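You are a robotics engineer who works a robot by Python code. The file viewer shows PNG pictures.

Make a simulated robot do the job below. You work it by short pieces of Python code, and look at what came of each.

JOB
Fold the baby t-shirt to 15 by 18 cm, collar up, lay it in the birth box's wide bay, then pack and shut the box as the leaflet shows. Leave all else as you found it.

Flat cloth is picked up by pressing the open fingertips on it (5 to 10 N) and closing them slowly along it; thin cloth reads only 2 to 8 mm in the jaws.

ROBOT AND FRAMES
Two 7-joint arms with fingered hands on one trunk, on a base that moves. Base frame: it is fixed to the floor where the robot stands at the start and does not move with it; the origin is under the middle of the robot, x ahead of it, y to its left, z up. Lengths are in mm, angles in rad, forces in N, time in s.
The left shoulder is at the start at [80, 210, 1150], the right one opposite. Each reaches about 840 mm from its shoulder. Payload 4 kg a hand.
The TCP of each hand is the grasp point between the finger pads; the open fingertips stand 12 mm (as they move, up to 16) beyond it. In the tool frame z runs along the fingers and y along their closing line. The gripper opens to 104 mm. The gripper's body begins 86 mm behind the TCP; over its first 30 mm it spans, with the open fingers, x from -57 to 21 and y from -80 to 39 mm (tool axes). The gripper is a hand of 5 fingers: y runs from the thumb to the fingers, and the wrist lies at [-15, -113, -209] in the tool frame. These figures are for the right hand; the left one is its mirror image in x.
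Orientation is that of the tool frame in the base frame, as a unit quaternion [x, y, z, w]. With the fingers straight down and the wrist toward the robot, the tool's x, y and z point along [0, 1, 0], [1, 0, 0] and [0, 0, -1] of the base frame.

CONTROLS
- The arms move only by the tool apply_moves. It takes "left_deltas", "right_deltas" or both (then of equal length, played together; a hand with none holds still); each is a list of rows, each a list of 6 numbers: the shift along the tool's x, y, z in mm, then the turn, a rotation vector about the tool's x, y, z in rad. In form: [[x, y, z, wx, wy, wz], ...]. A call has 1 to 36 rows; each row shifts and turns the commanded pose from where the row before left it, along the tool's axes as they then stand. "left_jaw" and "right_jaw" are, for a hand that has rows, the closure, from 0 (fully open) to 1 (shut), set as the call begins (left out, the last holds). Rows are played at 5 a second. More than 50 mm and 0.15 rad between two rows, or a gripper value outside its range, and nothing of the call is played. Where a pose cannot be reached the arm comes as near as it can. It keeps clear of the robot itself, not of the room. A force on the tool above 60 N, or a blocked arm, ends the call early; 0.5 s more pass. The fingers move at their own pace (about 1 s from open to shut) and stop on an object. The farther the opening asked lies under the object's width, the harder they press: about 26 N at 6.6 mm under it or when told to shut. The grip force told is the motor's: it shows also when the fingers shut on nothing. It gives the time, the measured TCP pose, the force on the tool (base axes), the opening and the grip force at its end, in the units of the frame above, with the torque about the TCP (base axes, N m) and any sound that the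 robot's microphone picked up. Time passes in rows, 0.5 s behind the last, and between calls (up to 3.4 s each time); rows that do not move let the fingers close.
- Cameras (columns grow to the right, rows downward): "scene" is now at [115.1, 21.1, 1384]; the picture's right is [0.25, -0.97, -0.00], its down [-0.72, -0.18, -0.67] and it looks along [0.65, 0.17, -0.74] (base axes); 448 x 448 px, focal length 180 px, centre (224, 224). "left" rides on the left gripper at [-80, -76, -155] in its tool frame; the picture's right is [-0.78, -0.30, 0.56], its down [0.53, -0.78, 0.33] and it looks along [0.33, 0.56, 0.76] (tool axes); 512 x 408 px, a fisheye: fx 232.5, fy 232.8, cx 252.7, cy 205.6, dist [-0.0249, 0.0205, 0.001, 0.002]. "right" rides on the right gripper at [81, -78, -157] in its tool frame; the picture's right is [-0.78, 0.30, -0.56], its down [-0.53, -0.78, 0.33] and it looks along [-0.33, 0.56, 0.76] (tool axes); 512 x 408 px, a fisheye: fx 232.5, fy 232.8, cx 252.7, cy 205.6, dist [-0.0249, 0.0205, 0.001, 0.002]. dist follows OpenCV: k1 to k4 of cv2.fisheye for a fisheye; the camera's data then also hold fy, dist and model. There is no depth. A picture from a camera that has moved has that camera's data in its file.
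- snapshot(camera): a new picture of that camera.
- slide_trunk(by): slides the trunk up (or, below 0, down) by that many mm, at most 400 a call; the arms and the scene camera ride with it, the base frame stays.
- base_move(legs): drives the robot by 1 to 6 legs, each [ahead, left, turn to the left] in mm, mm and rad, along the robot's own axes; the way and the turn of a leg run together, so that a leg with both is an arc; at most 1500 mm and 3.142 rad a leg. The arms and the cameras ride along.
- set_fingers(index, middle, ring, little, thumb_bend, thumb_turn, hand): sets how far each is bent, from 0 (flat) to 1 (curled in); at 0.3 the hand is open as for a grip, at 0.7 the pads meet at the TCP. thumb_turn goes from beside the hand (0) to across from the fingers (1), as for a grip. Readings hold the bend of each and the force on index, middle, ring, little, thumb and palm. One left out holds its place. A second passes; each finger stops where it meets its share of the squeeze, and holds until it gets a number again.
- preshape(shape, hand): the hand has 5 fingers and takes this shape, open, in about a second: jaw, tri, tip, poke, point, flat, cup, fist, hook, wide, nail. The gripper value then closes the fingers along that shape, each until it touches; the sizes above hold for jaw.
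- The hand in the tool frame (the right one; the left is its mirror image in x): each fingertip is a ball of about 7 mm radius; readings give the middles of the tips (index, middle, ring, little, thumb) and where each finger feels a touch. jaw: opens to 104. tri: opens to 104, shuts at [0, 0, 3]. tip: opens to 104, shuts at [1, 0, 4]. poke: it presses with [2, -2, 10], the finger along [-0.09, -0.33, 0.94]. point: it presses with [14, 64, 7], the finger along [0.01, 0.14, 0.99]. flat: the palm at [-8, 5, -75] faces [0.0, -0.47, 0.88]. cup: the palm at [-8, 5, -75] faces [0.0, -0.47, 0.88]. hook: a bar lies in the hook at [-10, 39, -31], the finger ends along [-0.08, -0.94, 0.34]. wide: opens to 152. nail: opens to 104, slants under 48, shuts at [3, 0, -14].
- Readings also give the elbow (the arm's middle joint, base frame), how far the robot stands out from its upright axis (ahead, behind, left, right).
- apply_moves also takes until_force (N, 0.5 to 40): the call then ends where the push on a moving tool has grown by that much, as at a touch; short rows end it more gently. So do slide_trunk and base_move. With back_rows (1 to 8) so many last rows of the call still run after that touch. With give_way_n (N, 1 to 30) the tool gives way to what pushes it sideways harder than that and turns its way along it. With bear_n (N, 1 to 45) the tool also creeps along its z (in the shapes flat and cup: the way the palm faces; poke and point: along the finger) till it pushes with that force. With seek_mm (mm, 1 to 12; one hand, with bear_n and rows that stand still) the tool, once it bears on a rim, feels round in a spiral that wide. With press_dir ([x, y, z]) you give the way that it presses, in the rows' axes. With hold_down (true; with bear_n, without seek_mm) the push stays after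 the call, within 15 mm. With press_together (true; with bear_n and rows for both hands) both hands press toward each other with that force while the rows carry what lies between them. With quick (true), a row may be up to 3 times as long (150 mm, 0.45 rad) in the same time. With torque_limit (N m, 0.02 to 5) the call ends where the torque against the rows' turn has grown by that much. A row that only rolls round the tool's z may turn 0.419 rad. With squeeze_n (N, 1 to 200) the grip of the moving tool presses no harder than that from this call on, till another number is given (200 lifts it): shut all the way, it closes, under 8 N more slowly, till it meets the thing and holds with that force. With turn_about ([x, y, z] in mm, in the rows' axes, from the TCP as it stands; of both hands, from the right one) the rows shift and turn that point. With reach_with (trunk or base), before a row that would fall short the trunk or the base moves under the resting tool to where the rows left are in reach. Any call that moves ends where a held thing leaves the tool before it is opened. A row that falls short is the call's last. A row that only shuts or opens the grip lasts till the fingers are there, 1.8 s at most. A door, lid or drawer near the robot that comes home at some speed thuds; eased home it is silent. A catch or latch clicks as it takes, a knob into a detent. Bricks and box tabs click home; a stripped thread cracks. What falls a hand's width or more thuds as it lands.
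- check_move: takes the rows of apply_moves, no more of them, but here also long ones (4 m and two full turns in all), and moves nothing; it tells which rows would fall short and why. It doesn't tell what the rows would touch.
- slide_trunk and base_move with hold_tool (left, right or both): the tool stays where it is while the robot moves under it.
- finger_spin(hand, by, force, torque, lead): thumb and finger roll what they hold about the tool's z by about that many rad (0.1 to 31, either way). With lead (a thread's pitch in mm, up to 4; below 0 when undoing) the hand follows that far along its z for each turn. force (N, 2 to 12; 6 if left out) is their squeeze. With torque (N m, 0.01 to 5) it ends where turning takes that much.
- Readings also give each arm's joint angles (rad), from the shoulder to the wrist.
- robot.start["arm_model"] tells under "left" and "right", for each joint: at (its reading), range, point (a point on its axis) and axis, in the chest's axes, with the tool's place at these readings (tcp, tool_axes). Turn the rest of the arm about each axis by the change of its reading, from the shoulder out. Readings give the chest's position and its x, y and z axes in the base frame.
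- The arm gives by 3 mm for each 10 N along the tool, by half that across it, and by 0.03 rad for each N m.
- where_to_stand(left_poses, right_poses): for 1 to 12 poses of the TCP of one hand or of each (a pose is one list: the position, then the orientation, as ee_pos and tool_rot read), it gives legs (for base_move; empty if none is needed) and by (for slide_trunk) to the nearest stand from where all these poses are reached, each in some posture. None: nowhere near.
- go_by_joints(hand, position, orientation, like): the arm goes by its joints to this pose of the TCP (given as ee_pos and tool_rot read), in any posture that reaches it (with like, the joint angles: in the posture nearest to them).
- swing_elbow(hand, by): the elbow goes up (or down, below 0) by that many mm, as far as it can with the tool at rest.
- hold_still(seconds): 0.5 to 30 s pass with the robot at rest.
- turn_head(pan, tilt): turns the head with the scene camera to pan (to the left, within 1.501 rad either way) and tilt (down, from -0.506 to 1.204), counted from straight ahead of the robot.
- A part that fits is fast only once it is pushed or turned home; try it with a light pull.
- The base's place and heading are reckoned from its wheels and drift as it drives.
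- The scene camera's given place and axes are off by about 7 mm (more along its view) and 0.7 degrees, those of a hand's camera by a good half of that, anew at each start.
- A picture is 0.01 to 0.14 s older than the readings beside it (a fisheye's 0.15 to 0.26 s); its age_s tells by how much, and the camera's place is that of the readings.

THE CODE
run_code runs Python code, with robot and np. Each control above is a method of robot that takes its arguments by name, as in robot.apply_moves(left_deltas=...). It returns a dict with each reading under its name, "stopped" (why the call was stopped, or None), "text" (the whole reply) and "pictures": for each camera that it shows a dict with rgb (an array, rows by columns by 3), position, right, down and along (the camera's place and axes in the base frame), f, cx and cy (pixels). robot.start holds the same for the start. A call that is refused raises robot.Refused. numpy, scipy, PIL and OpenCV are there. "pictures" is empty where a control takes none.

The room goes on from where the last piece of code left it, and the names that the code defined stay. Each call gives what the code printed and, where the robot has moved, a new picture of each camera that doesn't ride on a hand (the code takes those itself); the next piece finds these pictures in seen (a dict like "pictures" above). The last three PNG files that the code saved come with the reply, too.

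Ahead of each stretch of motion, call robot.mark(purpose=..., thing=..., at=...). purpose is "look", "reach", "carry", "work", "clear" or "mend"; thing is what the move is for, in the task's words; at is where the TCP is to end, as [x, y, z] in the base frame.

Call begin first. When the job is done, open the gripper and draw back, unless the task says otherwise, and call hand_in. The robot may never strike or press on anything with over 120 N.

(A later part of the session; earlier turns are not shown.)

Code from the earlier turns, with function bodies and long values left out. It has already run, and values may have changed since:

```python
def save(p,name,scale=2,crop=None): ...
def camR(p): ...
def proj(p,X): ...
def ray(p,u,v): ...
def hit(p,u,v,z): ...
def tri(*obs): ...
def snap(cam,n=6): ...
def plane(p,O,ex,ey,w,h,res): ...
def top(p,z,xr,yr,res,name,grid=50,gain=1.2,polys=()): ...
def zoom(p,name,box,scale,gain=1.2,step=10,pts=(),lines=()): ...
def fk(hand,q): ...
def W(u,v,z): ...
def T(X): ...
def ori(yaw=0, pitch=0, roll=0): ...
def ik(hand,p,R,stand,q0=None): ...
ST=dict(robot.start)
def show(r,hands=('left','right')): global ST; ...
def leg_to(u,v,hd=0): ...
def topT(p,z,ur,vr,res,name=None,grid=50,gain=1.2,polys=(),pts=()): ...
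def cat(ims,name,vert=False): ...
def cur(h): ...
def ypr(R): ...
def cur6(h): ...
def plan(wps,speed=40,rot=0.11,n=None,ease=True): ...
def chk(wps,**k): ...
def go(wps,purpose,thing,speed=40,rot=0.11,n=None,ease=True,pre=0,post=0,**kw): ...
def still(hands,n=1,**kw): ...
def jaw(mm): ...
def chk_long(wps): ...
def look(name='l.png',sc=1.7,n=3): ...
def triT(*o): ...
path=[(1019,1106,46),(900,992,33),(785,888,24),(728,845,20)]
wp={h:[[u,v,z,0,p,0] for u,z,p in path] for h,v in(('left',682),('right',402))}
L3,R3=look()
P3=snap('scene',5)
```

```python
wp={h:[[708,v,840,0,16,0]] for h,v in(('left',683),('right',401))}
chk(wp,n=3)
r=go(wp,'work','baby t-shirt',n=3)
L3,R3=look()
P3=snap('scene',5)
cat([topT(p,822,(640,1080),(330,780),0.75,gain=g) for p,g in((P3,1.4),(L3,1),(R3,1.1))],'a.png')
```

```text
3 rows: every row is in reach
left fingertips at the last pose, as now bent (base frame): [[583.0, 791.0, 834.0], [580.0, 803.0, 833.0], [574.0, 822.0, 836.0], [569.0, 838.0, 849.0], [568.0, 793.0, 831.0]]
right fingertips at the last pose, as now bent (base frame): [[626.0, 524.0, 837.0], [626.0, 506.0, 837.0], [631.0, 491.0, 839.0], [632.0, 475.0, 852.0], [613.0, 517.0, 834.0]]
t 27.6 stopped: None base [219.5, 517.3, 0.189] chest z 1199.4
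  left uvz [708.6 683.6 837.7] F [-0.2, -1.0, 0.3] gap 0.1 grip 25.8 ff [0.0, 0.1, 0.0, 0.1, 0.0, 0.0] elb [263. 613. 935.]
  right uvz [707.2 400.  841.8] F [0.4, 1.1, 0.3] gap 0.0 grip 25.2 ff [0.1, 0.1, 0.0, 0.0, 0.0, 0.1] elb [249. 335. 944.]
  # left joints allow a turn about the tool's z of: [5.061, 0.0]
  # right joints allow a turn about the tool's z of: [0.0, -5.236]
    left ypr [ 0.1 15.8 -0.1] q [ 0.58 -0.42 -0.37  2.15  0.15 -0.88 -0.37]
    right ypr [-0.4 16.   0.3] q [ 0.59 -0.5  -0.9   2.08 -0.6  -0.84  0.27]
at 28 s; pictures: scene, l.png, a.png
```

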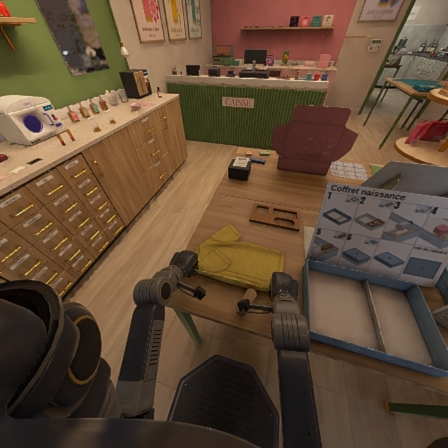

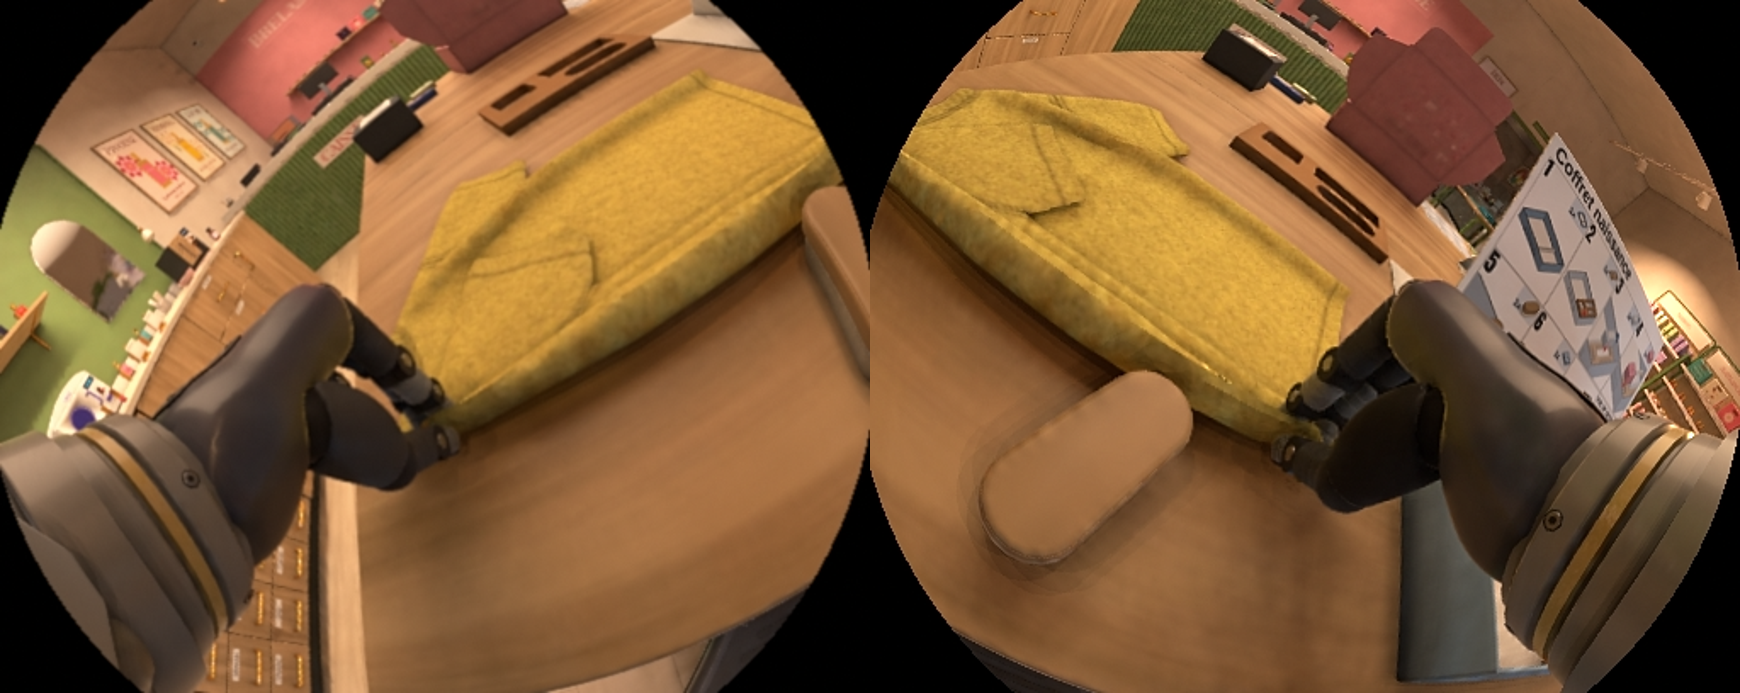

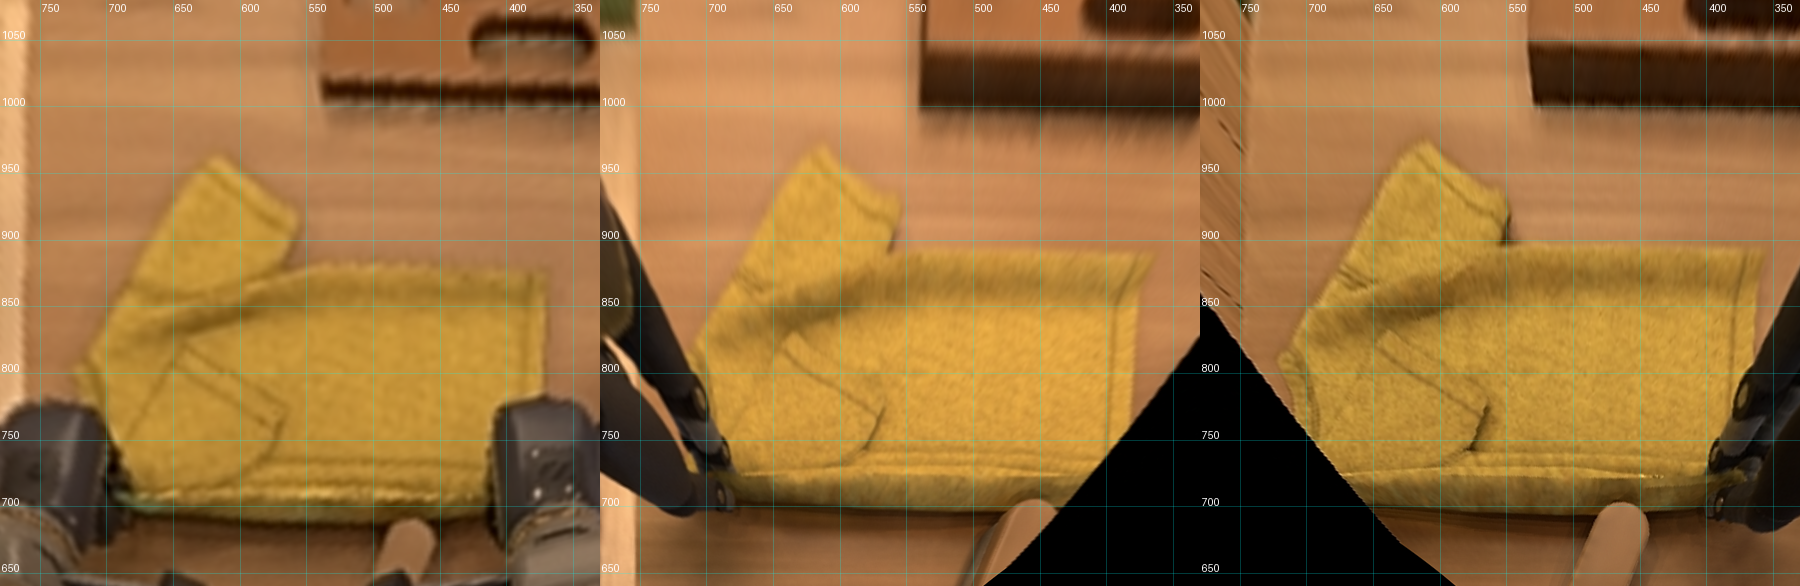

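```python
wp={h:[[704,v,852,0,16,0],[715,v,900,0,14,0],[790,v,950,0,8,0]] for h,v in(('left',683),('right',401))}
r=go(wp,'clear','baby t-shirt',speed=30,pre=3,left_jaw=jaw(40),right_jaw=jaw(40))
L4,R4=look()
P4=snap('scene',5)
cat([topT(p,822,(640,1080),(330,780),0.75,gain=g) for p,g in((P4,1.4),(L4,1),(R4,1.1))],'a.png')
```

```text
t 31.1 stopped: None base [219.5, 517.3, 0.189] chest z 1199.0
  left uvz [788.9 682.4 948.3] F [0.0, -1.0, -0.1] gap 41.2 grip 0.0 ff [0.0, 0.0, 0.1, 0.1, 0.0, 0.0] elb [456. 727. 911.]
  right uvz [788.6 403.  947.8] F [0.1, 0.1, 0.2] gap 40.3 grip 0.0 ff [0.0, 0.1, 0.0, 0.1, 0.0, 0.1] elb [536. 179. 950.]
  # left joints allow a turn about the tool's z of: [3.84, -1.047]
  # right joints allow a turn about the tool's z of: [0.524, -4.014]
    left ypr [-0.   8.2  0.3] q [ 0.44  0.34 -0.47  2.08  0.11 -1.59  0.1 ]
    right ypr [0.2 7.8 0.3] q [ 0.44  0.63 -1.09  2.    0.05 -1.69  0.78]
at 31 s; pictures: scene, l.png, a.png
```

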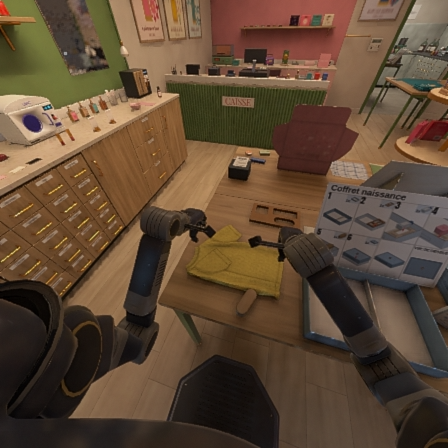

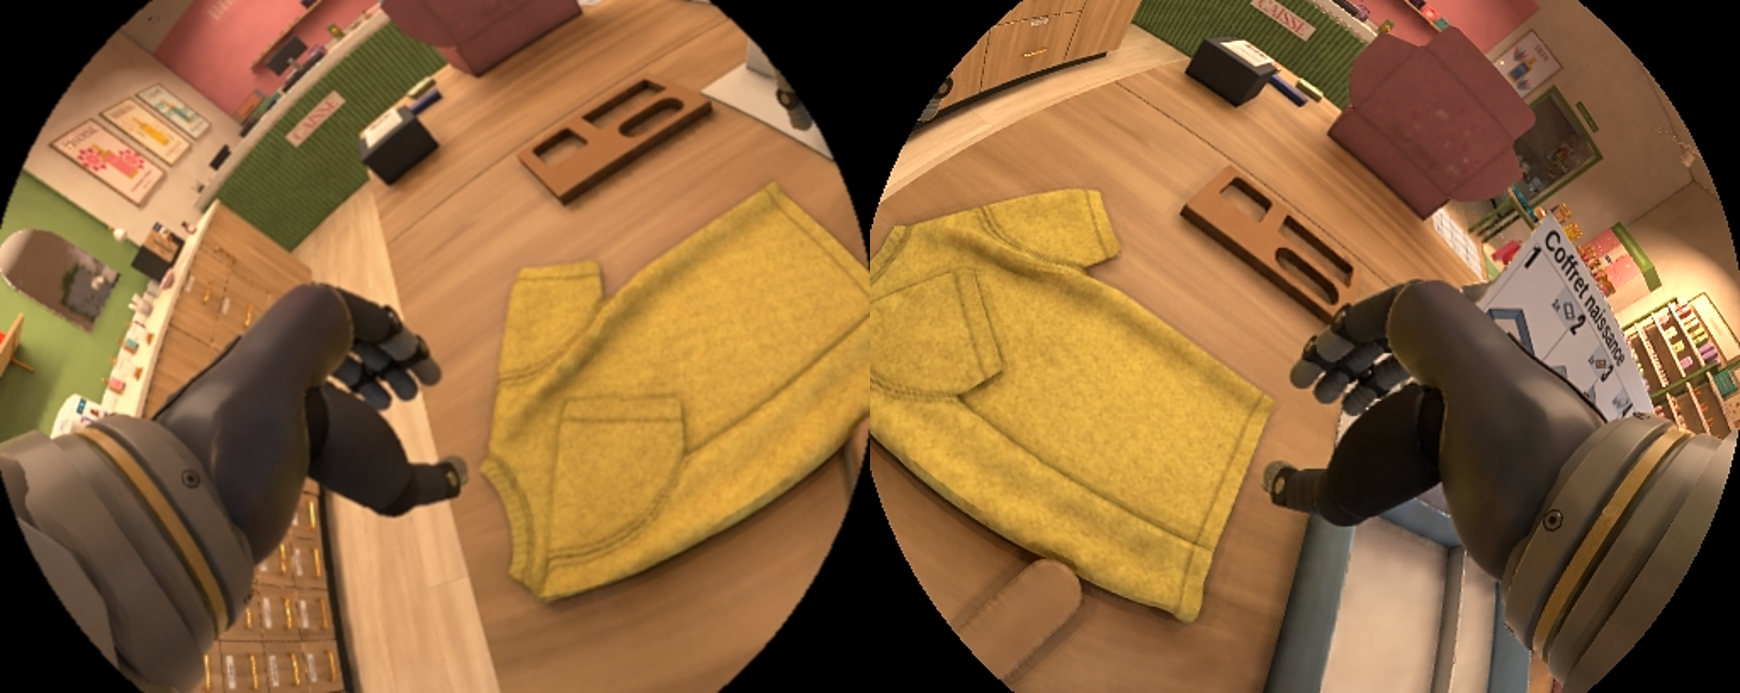

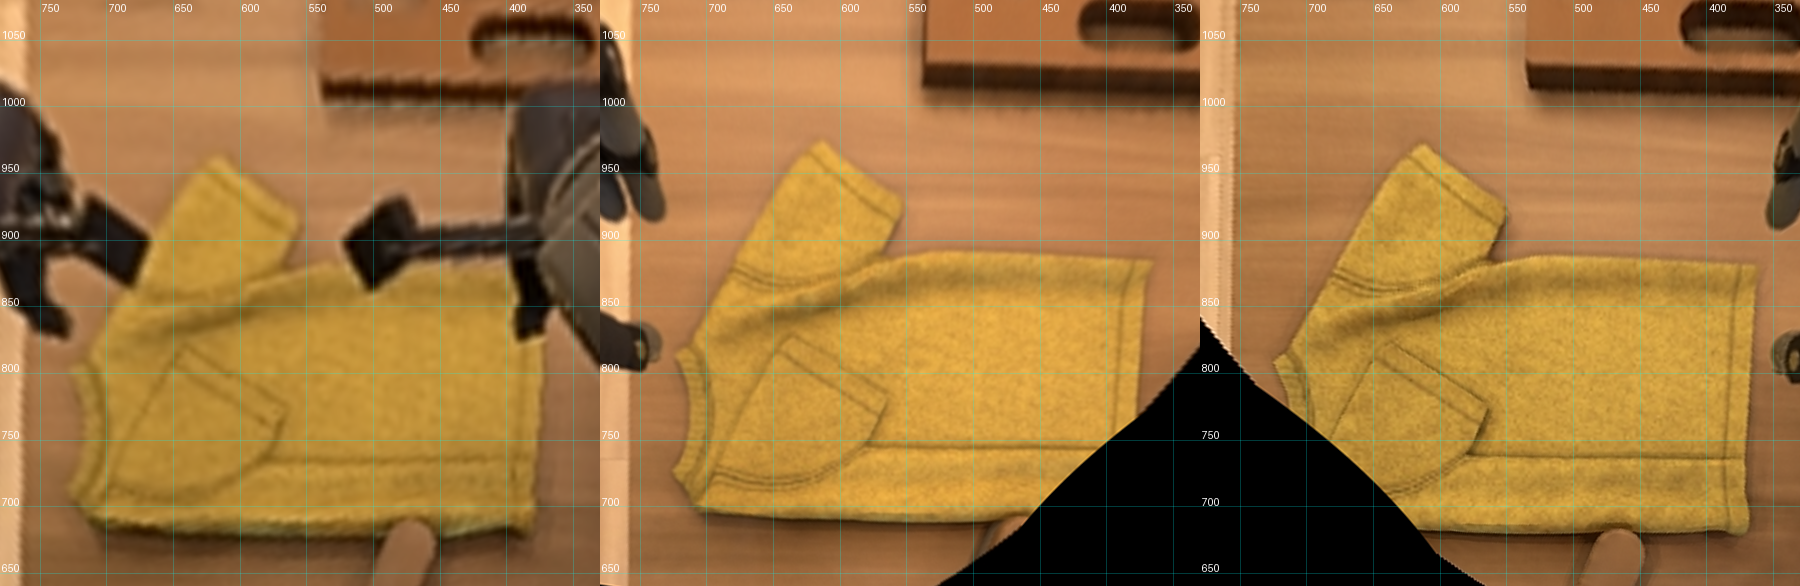

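```python
wp={'left':[[890,630,915,0,3,0],[928,615,856,0,0,0]],'right':[[850,395,915,0,3,0],[867,393,856,0,0,0]]}
chk(wp)
r=go(wp,'reach','baby t-shirt',speed=32,left_jaw=jaw(40),right_jaw=jaw(30))
L5,R5=look()
def tips(h):
    p,R=cur(h); return T(p+np.array(ST[h+'_fingertips'])@R.T)
cat([topT(p,822,(740,1020),(330,730),0.5,gain=g,pts=np.r_[tips('left'),tips('right')]) for p,g in((L5,1),(R5,1.1))],'a.png')
```

```text
7 rows: every row is in reach
left fingertips at the last pose, as now bent (base frame): [[835.0, 765.0, 853.0], [832.0, 782.0, 853.0], [830.0, 798.0, 857.0], [830.0, 813.0, 869.0], [780.0, 762.0, 854.0]]
right fingertips at the last pose, as now bent (base frame): [[812.0, 548.0, 852.0], [815.0, 531.0, 852.0], [819.0, 514.0, 857.0], [824.0, 500.0, 869.0], [759.0, 532.0, 853.0]]
t 33.4 stopped: None base [219.5, 517.3, 0.189] chest z 1199.7
  left uvz [929.3 612.5 857.5] F [-0.1, 0.6, 0.7] gap 41.1 grip 0.0 ff [0.0, 0.1, 0.1, 0.0, 0.0, 0.0] elb [552. 722. 955.]
  right uvz [867.3 389.8 857.1] F [-0.2, 0.1, 0.1] gap 28.0 grip 0.1 ff [0.0, 0.0, 0.0, 0.0, 0.0, 0.1] elb [547. 184. 960.]
  # left joints allow a turn about the tool's z of: [1.745, -1.745]
  # right joints allow a turn about the tool's z of: [1.396, -2.443]
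    left ypr [-0.2  0.1 -0.1] q [ 0.15  0.67 -0.48  1.3   0.11 -1.28  0.32]
    right ypr [-0.   0.1 -0.5] q [ 0.4   0.67 -1.02  1.55  0.16 -1.39  0.7 ]
at 33 s; pictures: scene, l.png, a.png
```

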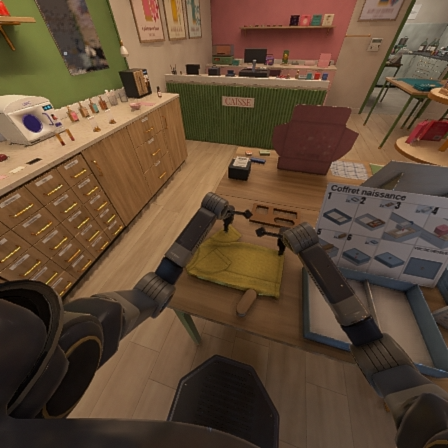

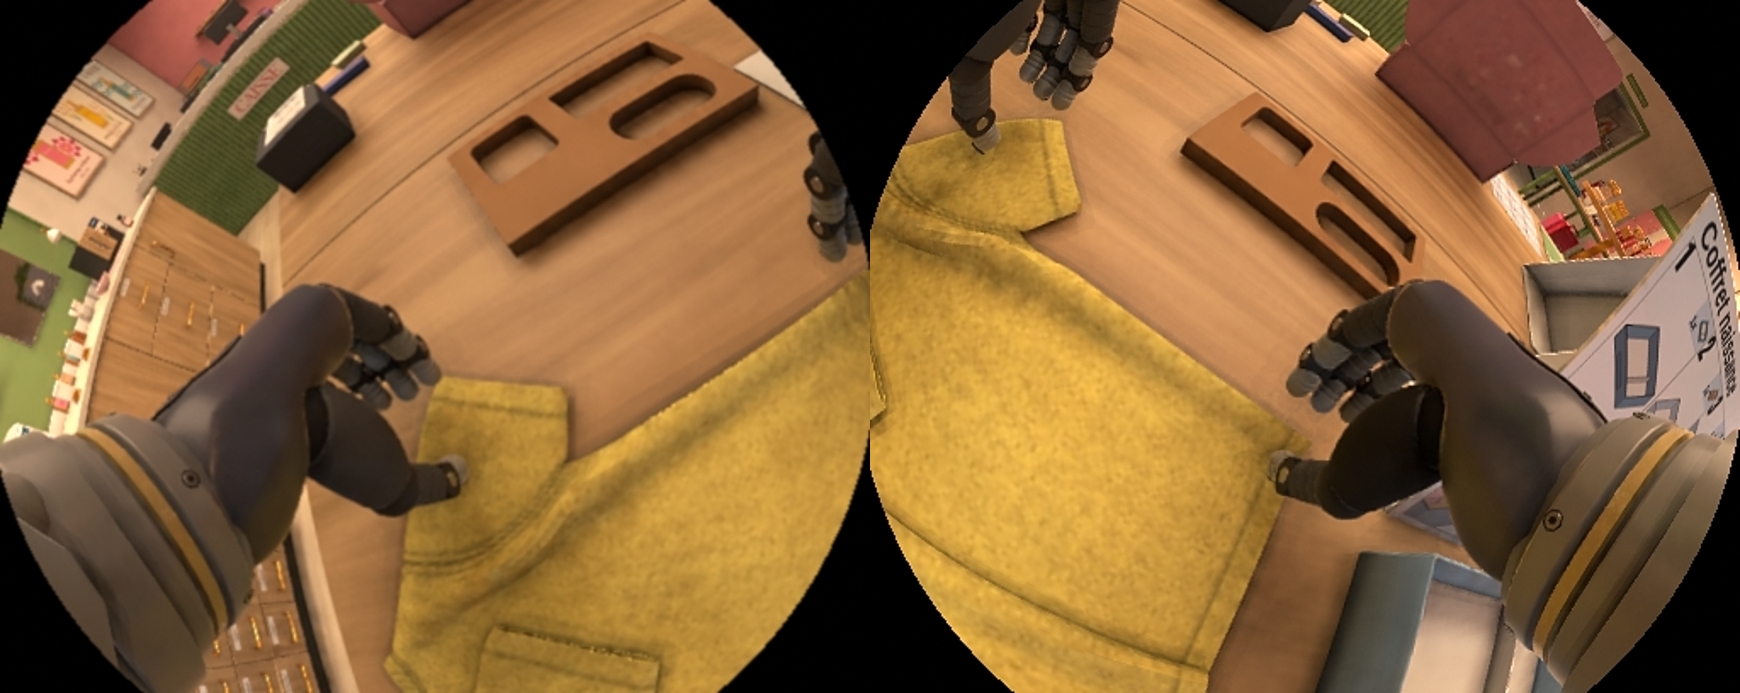

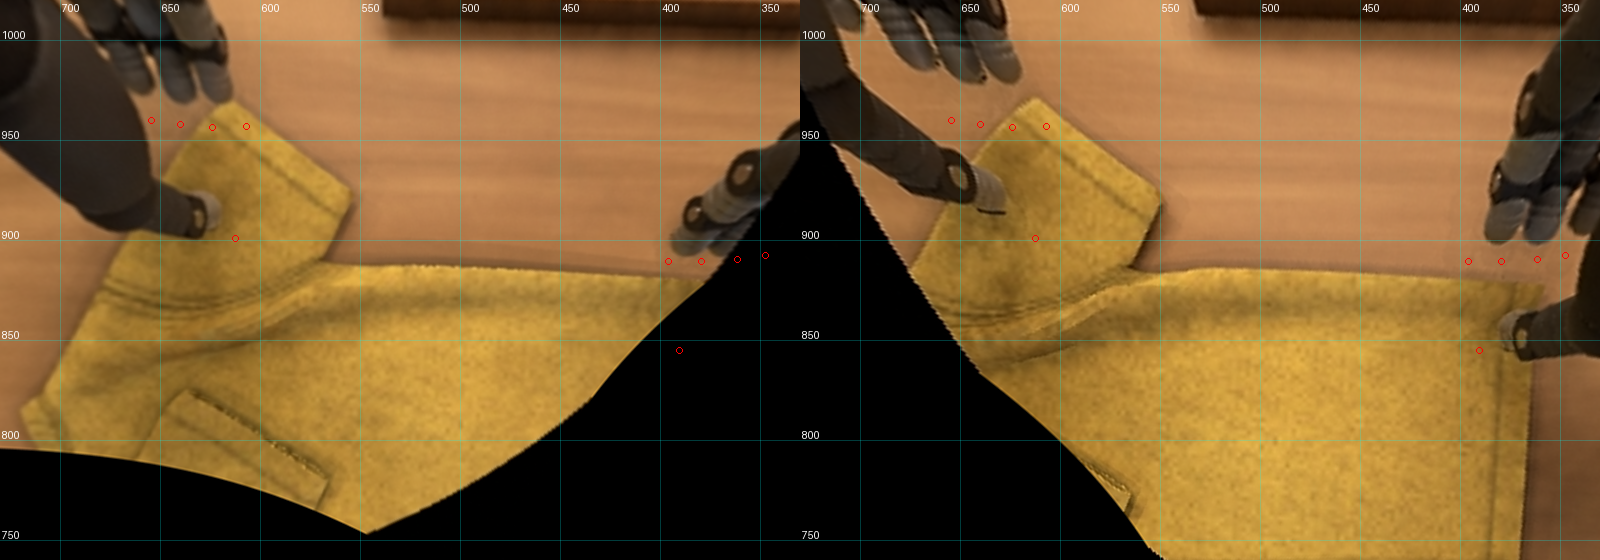

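```python
r=go({'left':[[925,613,836,0,0,0]],'right':[[863,391,835,0,0,0]]},'reach','baby t-shirt',n=2)
robot.mark(purpose='work',thing='baby t-shirt',at=W(925,613,833).tolist())
r=still(['left','right'],2,bear_n=5.5)
r=still(['left','right'],9,bear_n=5.5,left_jaw=1,right_jaw=1)
L5,R5=look()
print(ST['left_fingertips'],ST['right_fingertips'])
```

```text
t 34.1 stopped: None base [219.5, 517.3, 0.189] chest z 1199.8
  left uvz [924.9 614.4 836.5] F [0.1, 0.9, 0.2] gap 41.1 grip 0.1 ff [0.0, 0.0, 0.0, 0.0, 0.1, 0.0] elb [539. 722. 947.]
  right uvz [863.9 390.8 834.5] F [-0.1, -0.3, -0.2] gap 28.0 grip 0.1 ff [0.0, 0.1, 0.0, 0.0, 0.0, 0.1] elb [538. 187. 951.]
  # left joints allow a turn about the tool's z of: [1.745, -1.745]
  # right joints allow a turn about the tool's z of: [2.269, -2.443]
    left ypr [-0.2  0.1 -0.1] q [ 0.16  0.63 -0.49  1.28  0.09 -1.22  0.32]
    right ypr [ 0.  -0.  -0.2] q [ 0.41  0.62 -1.04  1.52  0.13 -1.33  0.7 ]
t 34.8 stopped: None base [219.5, 517.3, 0.189] chest z 1199.7
  left uvz [925.4 613.8 832.3] F [-0.7, 1.3, 3.8] gap 41.2 grip 0.1 ff [0.1, 0.1, 0.0, 0.0, 0.0, 0.0] elb [539. 722. 947.]
  right uvz [864.  390.6 832.5] F [-0.6, 0.3, 5.5] gap 28.4 grip 0.2 ff [0.0, 0.0, 0.0, 0.0, 0.0, 0.1] elb [535. 187. 950.]
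  # left joints allow a turn about the tool's z of: [1.745, -1.745]
  # right joints allow a turn about the tool's z of: [2.269, -2.443]
t 37.5 stopped: None base [219.5, 517.3, 0.189] chest z 1199.6
  left uvz [924.6 613.6 833.5] F [-0.5, 0.8, 5.3] gap 0.0 grip 26.1 ff [0.0, 0.1, 0.0, 0.1, 0.0, 0.1] elb [539. 722. 947.]
  right uvz [864.  391.6 833.4] F [-0.6, 1.9, 4.2] gap 0.1 grip 25.8 ff [0.1, 0.0, 0.0, 0.0, 0.1, 0.1] elb [536. 184. 951.]
  # left joints allow a turn about the tool's z of: [1.745, -1.745]
  # right joints allow a turn about the tool's z of: [2.269, -2.443]
[[-6.6, 5.0, 4.9], [10.3, 2.9, 4.1], [27.5, 0.3, -0.1], [42.7, 1.8, -12.5], [0.3, -8.3, 4.4]] [[6.0, 3.2, 4.1], [-9.0, 2.6, 4.7], [-27.5, -0.4, 0.5], [-42.9, 2.5, -11.8], [-0.1, -8.0, 3.4]]
at 38 s; pictures: scene, l.png
```

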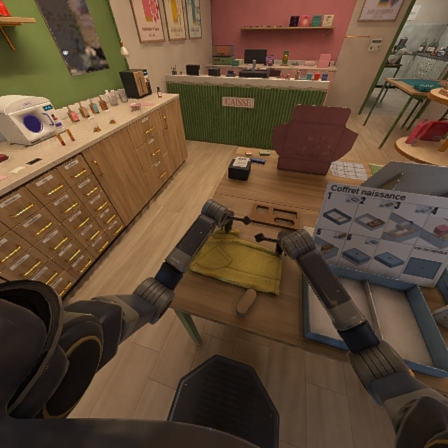

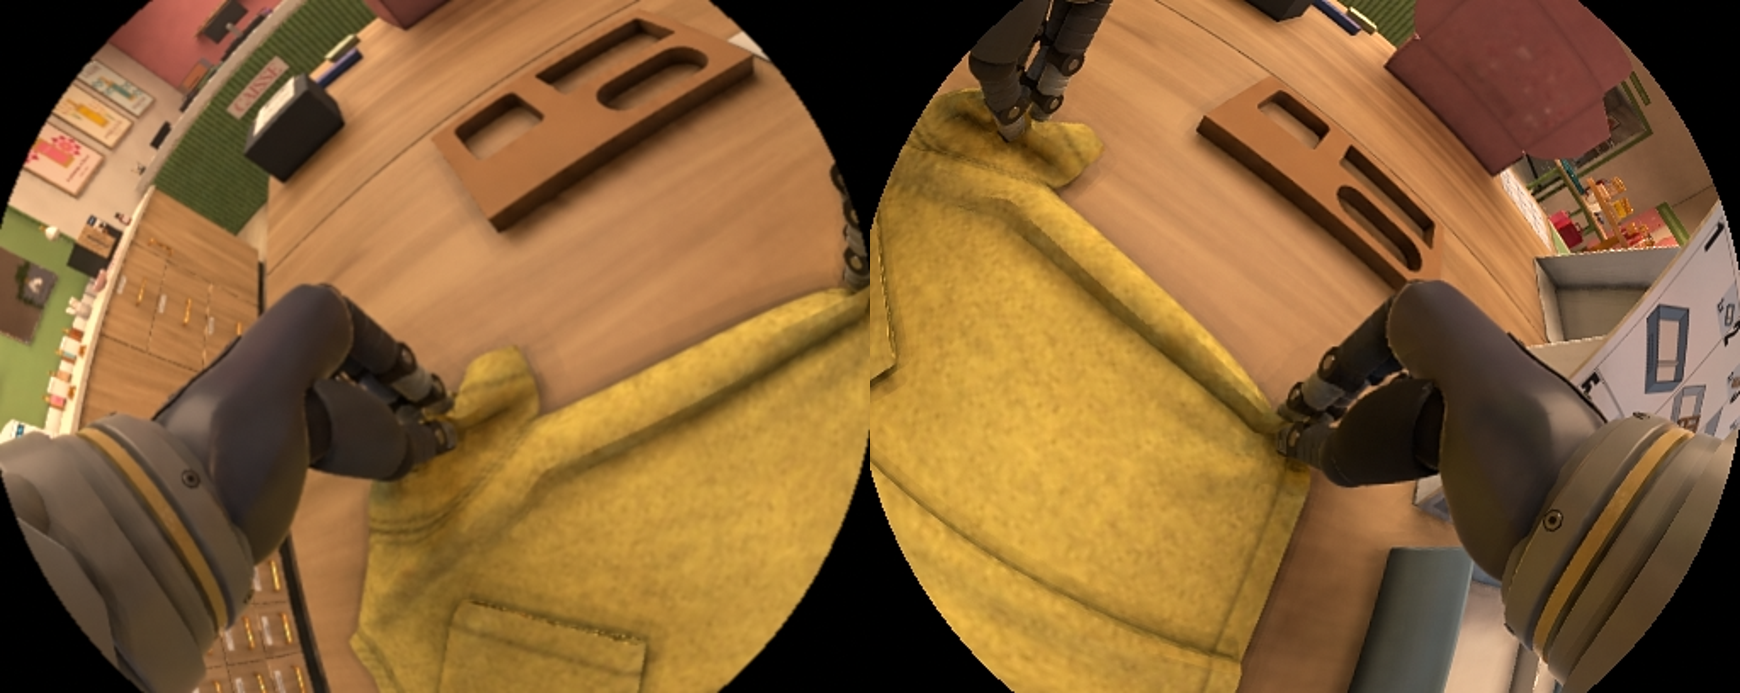

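```python
wp={'left':[[916,614,870,0,3,0],[885,614,908,0,10,0],[838,614,922,0,17,0]],'right':[[862,391,846,0,3,0],[854,391,860,0,10,0],[838,391,868,0,17,0]]}
chk(wp,speed=20)
r=go(wp,'work','baby t-shirt',speed=20)
L5,R5=look()
P5=snap('scene',5)
cat([topT(p,822,(640,1000),(330,780),0.75,gain=g) for p,g in((P5,1.4),(L5,1),(R5,1.1))],'a.png')
```

```text
9 rows: every row is in reach
left fingertips at the last pose, as now bent (base frame): [[726.0, 744.0, 917.0], [721.0, 762.0, 917.0], [714.0, 777.0, 920.0], [710.0, 792.0, 932.0], [712.0, 749.0, 914.0]]
right fingertips at the last pose, as now bent (base frame): [[760.0, 538.0, 862.0], [762.0, 523.0, 861.0], [762.0, 504.0, 865.0], [763.0, 489.0, 877.0], [750.0, 530.0, 859.0]]
t 39.8 stopped: None base [219.5, 517.3, 0.189] chest z 1199.5
  left uvz [840.  614.3 921.7] F [-0.2, -0.1, 0.6] gap 0.0 grip 26.4 ff [0.0, 0.1, 0.1, 0.0, 0.0, 0.0] elb [447. 712. 908.]
  right uvz [839.6 390.6 865.9] F [0.7, 0.5, 0.1] gap 0.1 grip 25.9 ff [0.0, 0.1, 0.0, 0.0, 0.1, 0.1] elb [454. 196. 916.]
  # left joints allow a turn about the tool's z of: [3.84, -3.316]
  # right joints allow a turn about the tool's z of: [1.396, -4.014]
    left ypr [ 0.1 16.3 -0.1] q [ 0.24  0.29 -0.52  1.91 -0.12 -1.27  0.3 ]
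    right ypr [ 0.  16.8  0.2] q [ 0.62  0.34 -1.17  1.8  -0.24 -1.16  0.69]
at 40 s; pictures: scene, l.png, a.png
```

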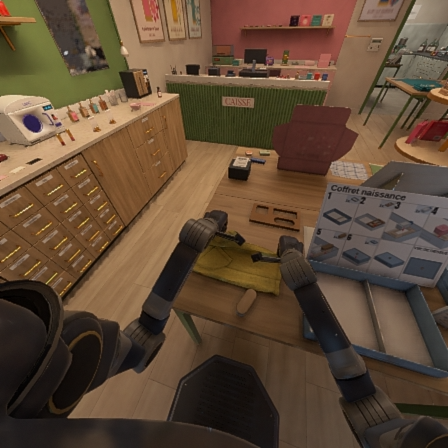

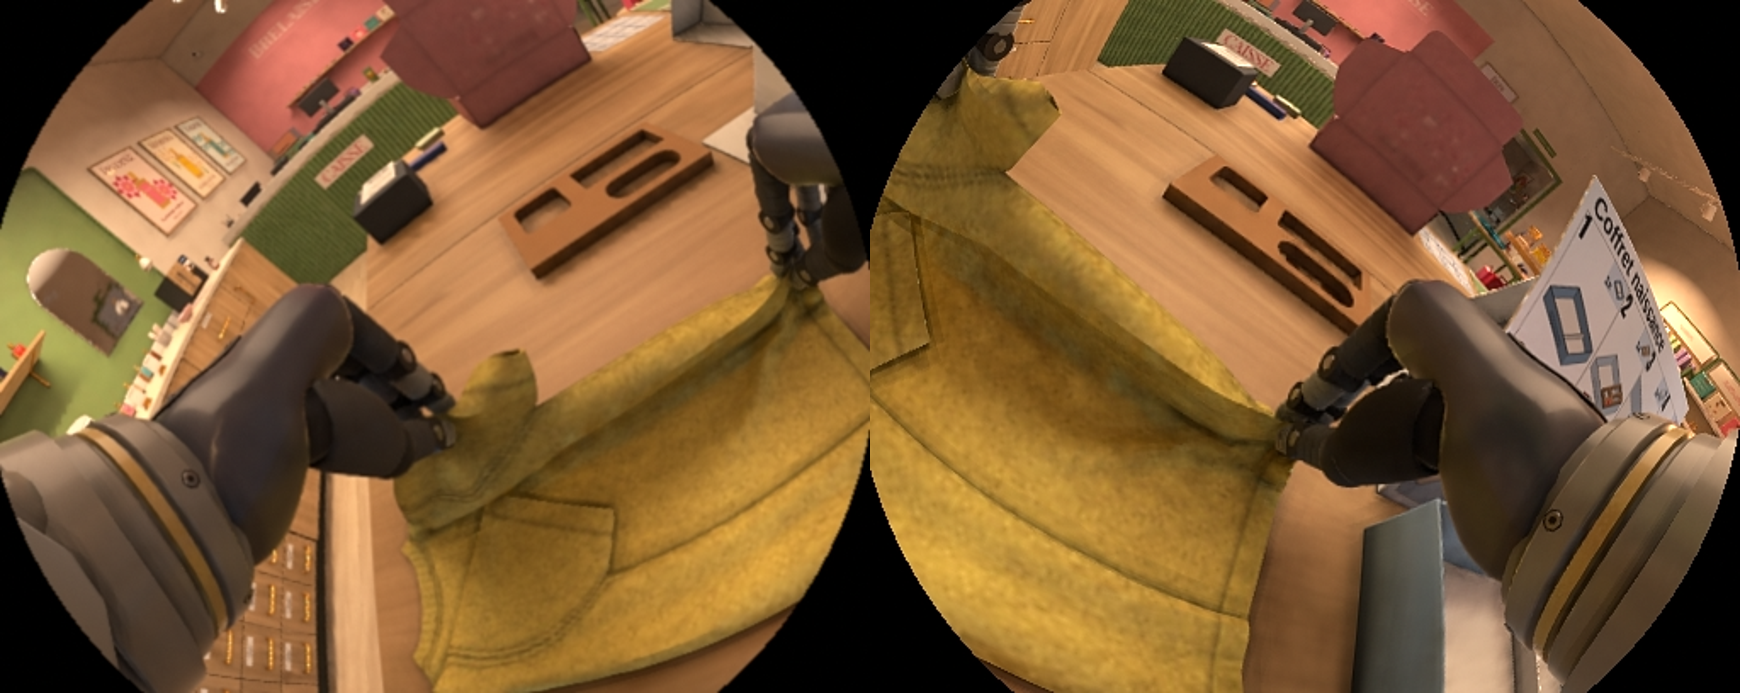

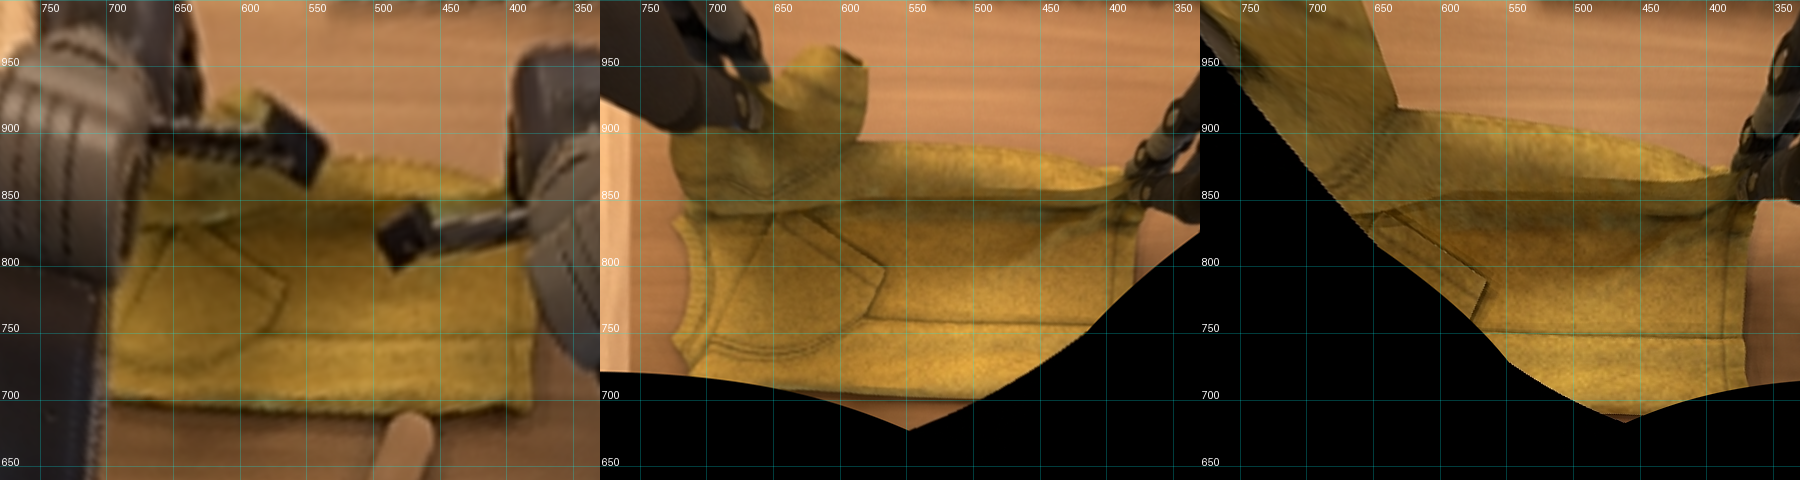

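```python
wp={'left':[[803,614,898,0,25,0],[778,614,852,0,31,0]],'right':[[832,391,860,0,26,0],[824,391,846,0,33,0]]}
chk(wp,speed=18)
r=go(wp,'work','baby t-shirt',speed=18)
L5,R5=look()
P5=snap('scene',5)
cat([topT(p,828,(640,1000),(330,780),0.75,gain=g) for p,g in((P5,1.4),(L5,1),(R5,1.1))],'a.png')
```

```text
7 rows: every row is in reach
left fingertips at the last pose, as now bent (base frame): [[666.0, 734.0, 849.0], [660.0, 752.0, 848.0], [653.0, 766.0, 850.0], [646.0, 781.0, 862.0], [654.0, 739.0, 843.0]]
right fingertips at the last pose, as now bent (base frame): [[744.0, 536.0, 843.0], [746.0, 521.0, 841.0], [746.0, 501.0, 845.0], [744.0, 486.0, 856.0], [737.0, 528.0, 837.0]]
t 41.6 stopped: None base [219.5, 517.3, 0.189] chest z 1200.9
  left uvz [778.  613.6 851.2] F [-0.2, -0.6, 0.0] gap 0.0 grip 26.4 ff [0.1, 0.0, 0.1, 0.1, 0.1, 0.1] elb [278. 664. 920.]
  right uvz [821.3 393.4 845.6] F [-0.2, 0.2, 0.6] gap 0.1 grip 26.1 ff [0.0, 0.0, 0.0, 0.0, 0.0, 0.0] elb [318. 318. 913.]
  # left joints allow a turn about the tool's z of: [5.411, -2.269]
  # right joints allow a turn about the tool's z of: [1.92, -5.236]
    left ypr [-0.1 30.7  0.2] q [ 0.29 -0.3  -0.46  1.96 -0.37 -0.52  0.25]
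    right ypr [-0.1 33.3  0.2] q [ 0.88 -0.26 -1.11  1.78 -0.66 -0.48  0.46]
at 42 s; pictures: scene, l.png, a.png
```

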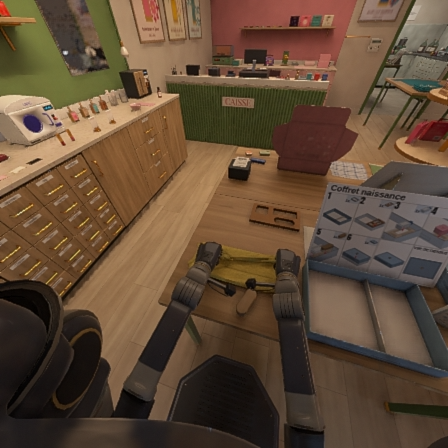

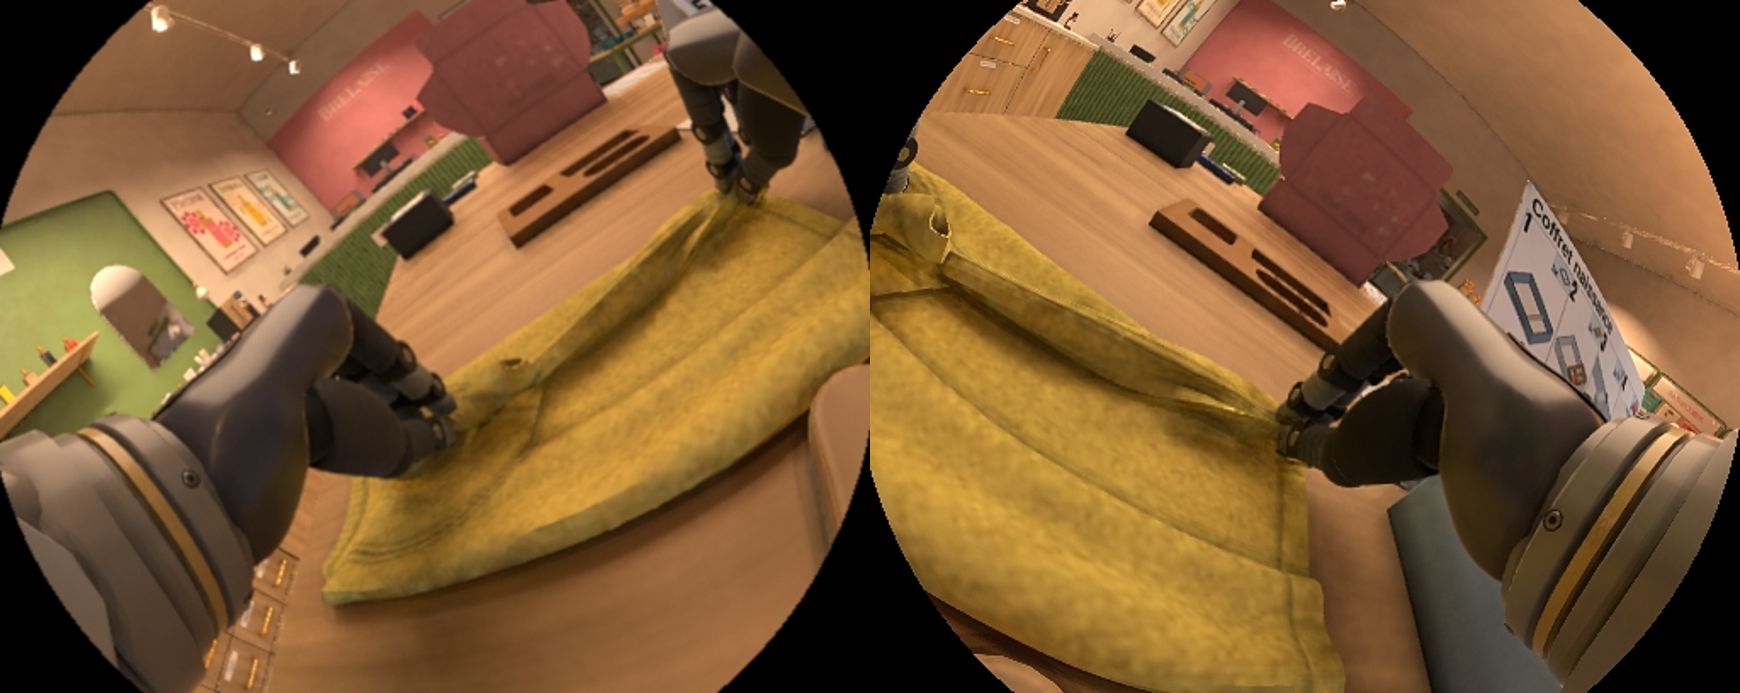

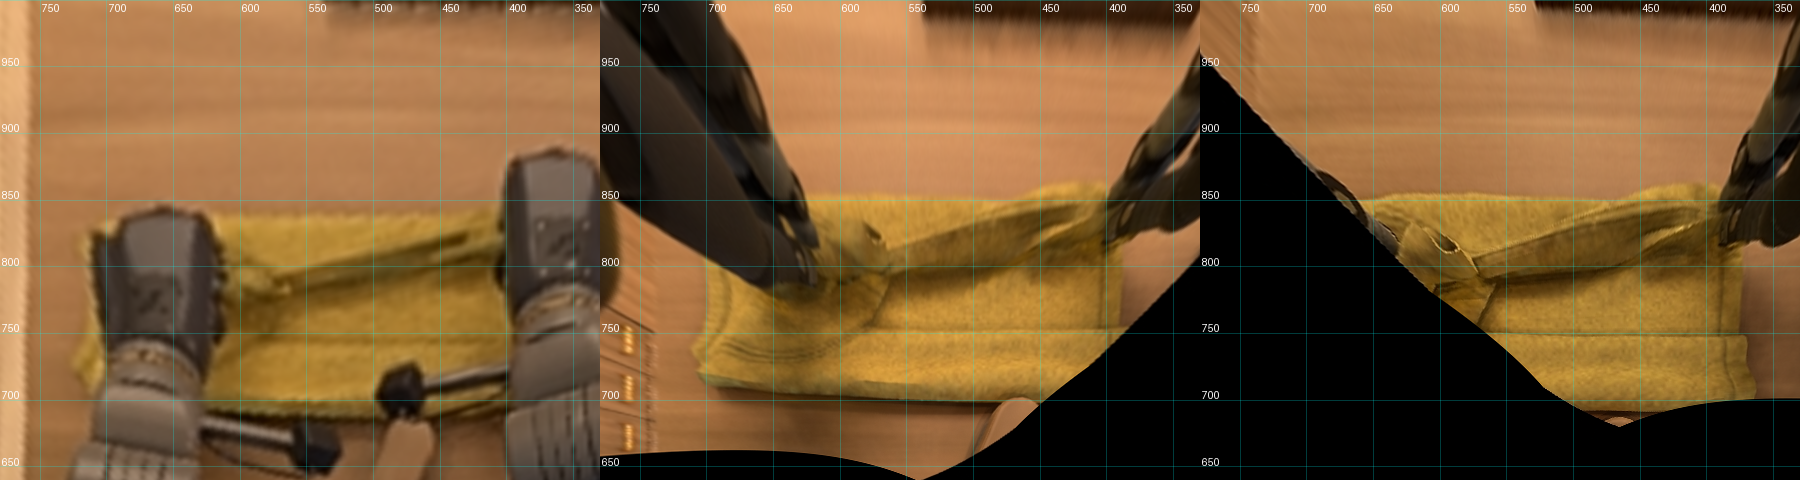

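```python
r=go({'left':[[774,614,853,0,26,0]],'right':[[817,392,847,0,26,0]]},'clear','baby t-shirt',n=3,post=1,left_jaw=jaw(34),right_jaw=jaw(30))
L5,R5=look()
```

```text
t 42.8 stopped: None base [219.5, 517.3, 0.189] chest z 1200.9
  left uvz [772.  613.6 852.8] F [0.1, 0.1, -0.6] gap 35.4 grip 0.1 ff [0.0, 0.0, 0.0, 0.0, 0.0, 0.1] elb [290. 665. 915.]
  right uvz [816.4 391.  848.8] F [-0.3, -0.2, -0.3] gap 29.7 grip 0.0 ff [0.0, 0.0, 0.0, 0.0, 0.0, 0.0] elb [347. 288. 904.]
  # left joints allow a turn about the tool's z of: [5.236, -1.571]
  # right joints allow a turn about the tool's z of: [1.745, -4.887]
    left ypr [ 0.2 26.4  0.1] q [ 0.28 -0.26 -0.46  2.   -0.32 -0.66  0.22]
    right ypr [ 0.  26.   0.1] q [ 0.91 -0.13 -1.23  1.83 -0.54 -0.75  0.46]
at 43 s; pictures: scene, l.png
```

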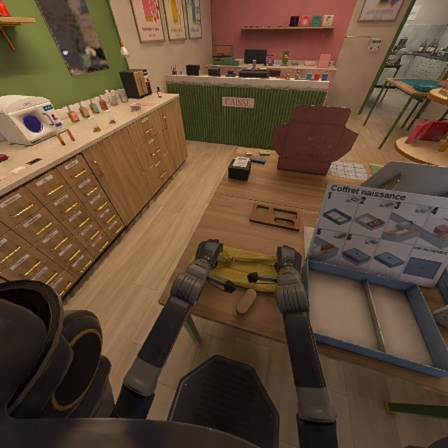

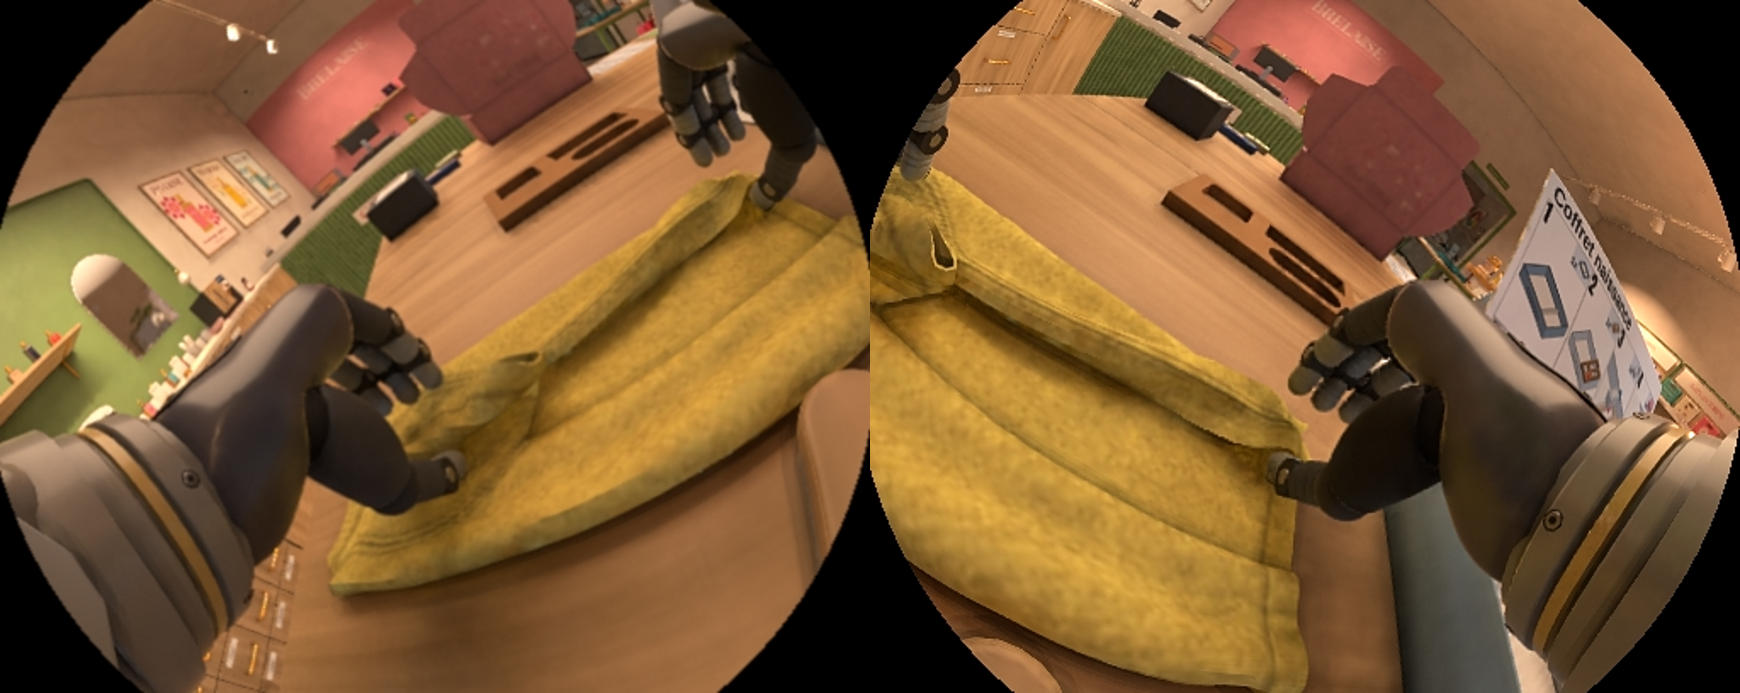

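```python
zoom(R5,'r.png',(0,80,290,330),5,step=0,gain=1.3)
zoom(L5,'l.png',(190,70,500,330),4.6,step=0,gain=1.2)
```

```text
at 43 s; pictures: r.png, l.png
```

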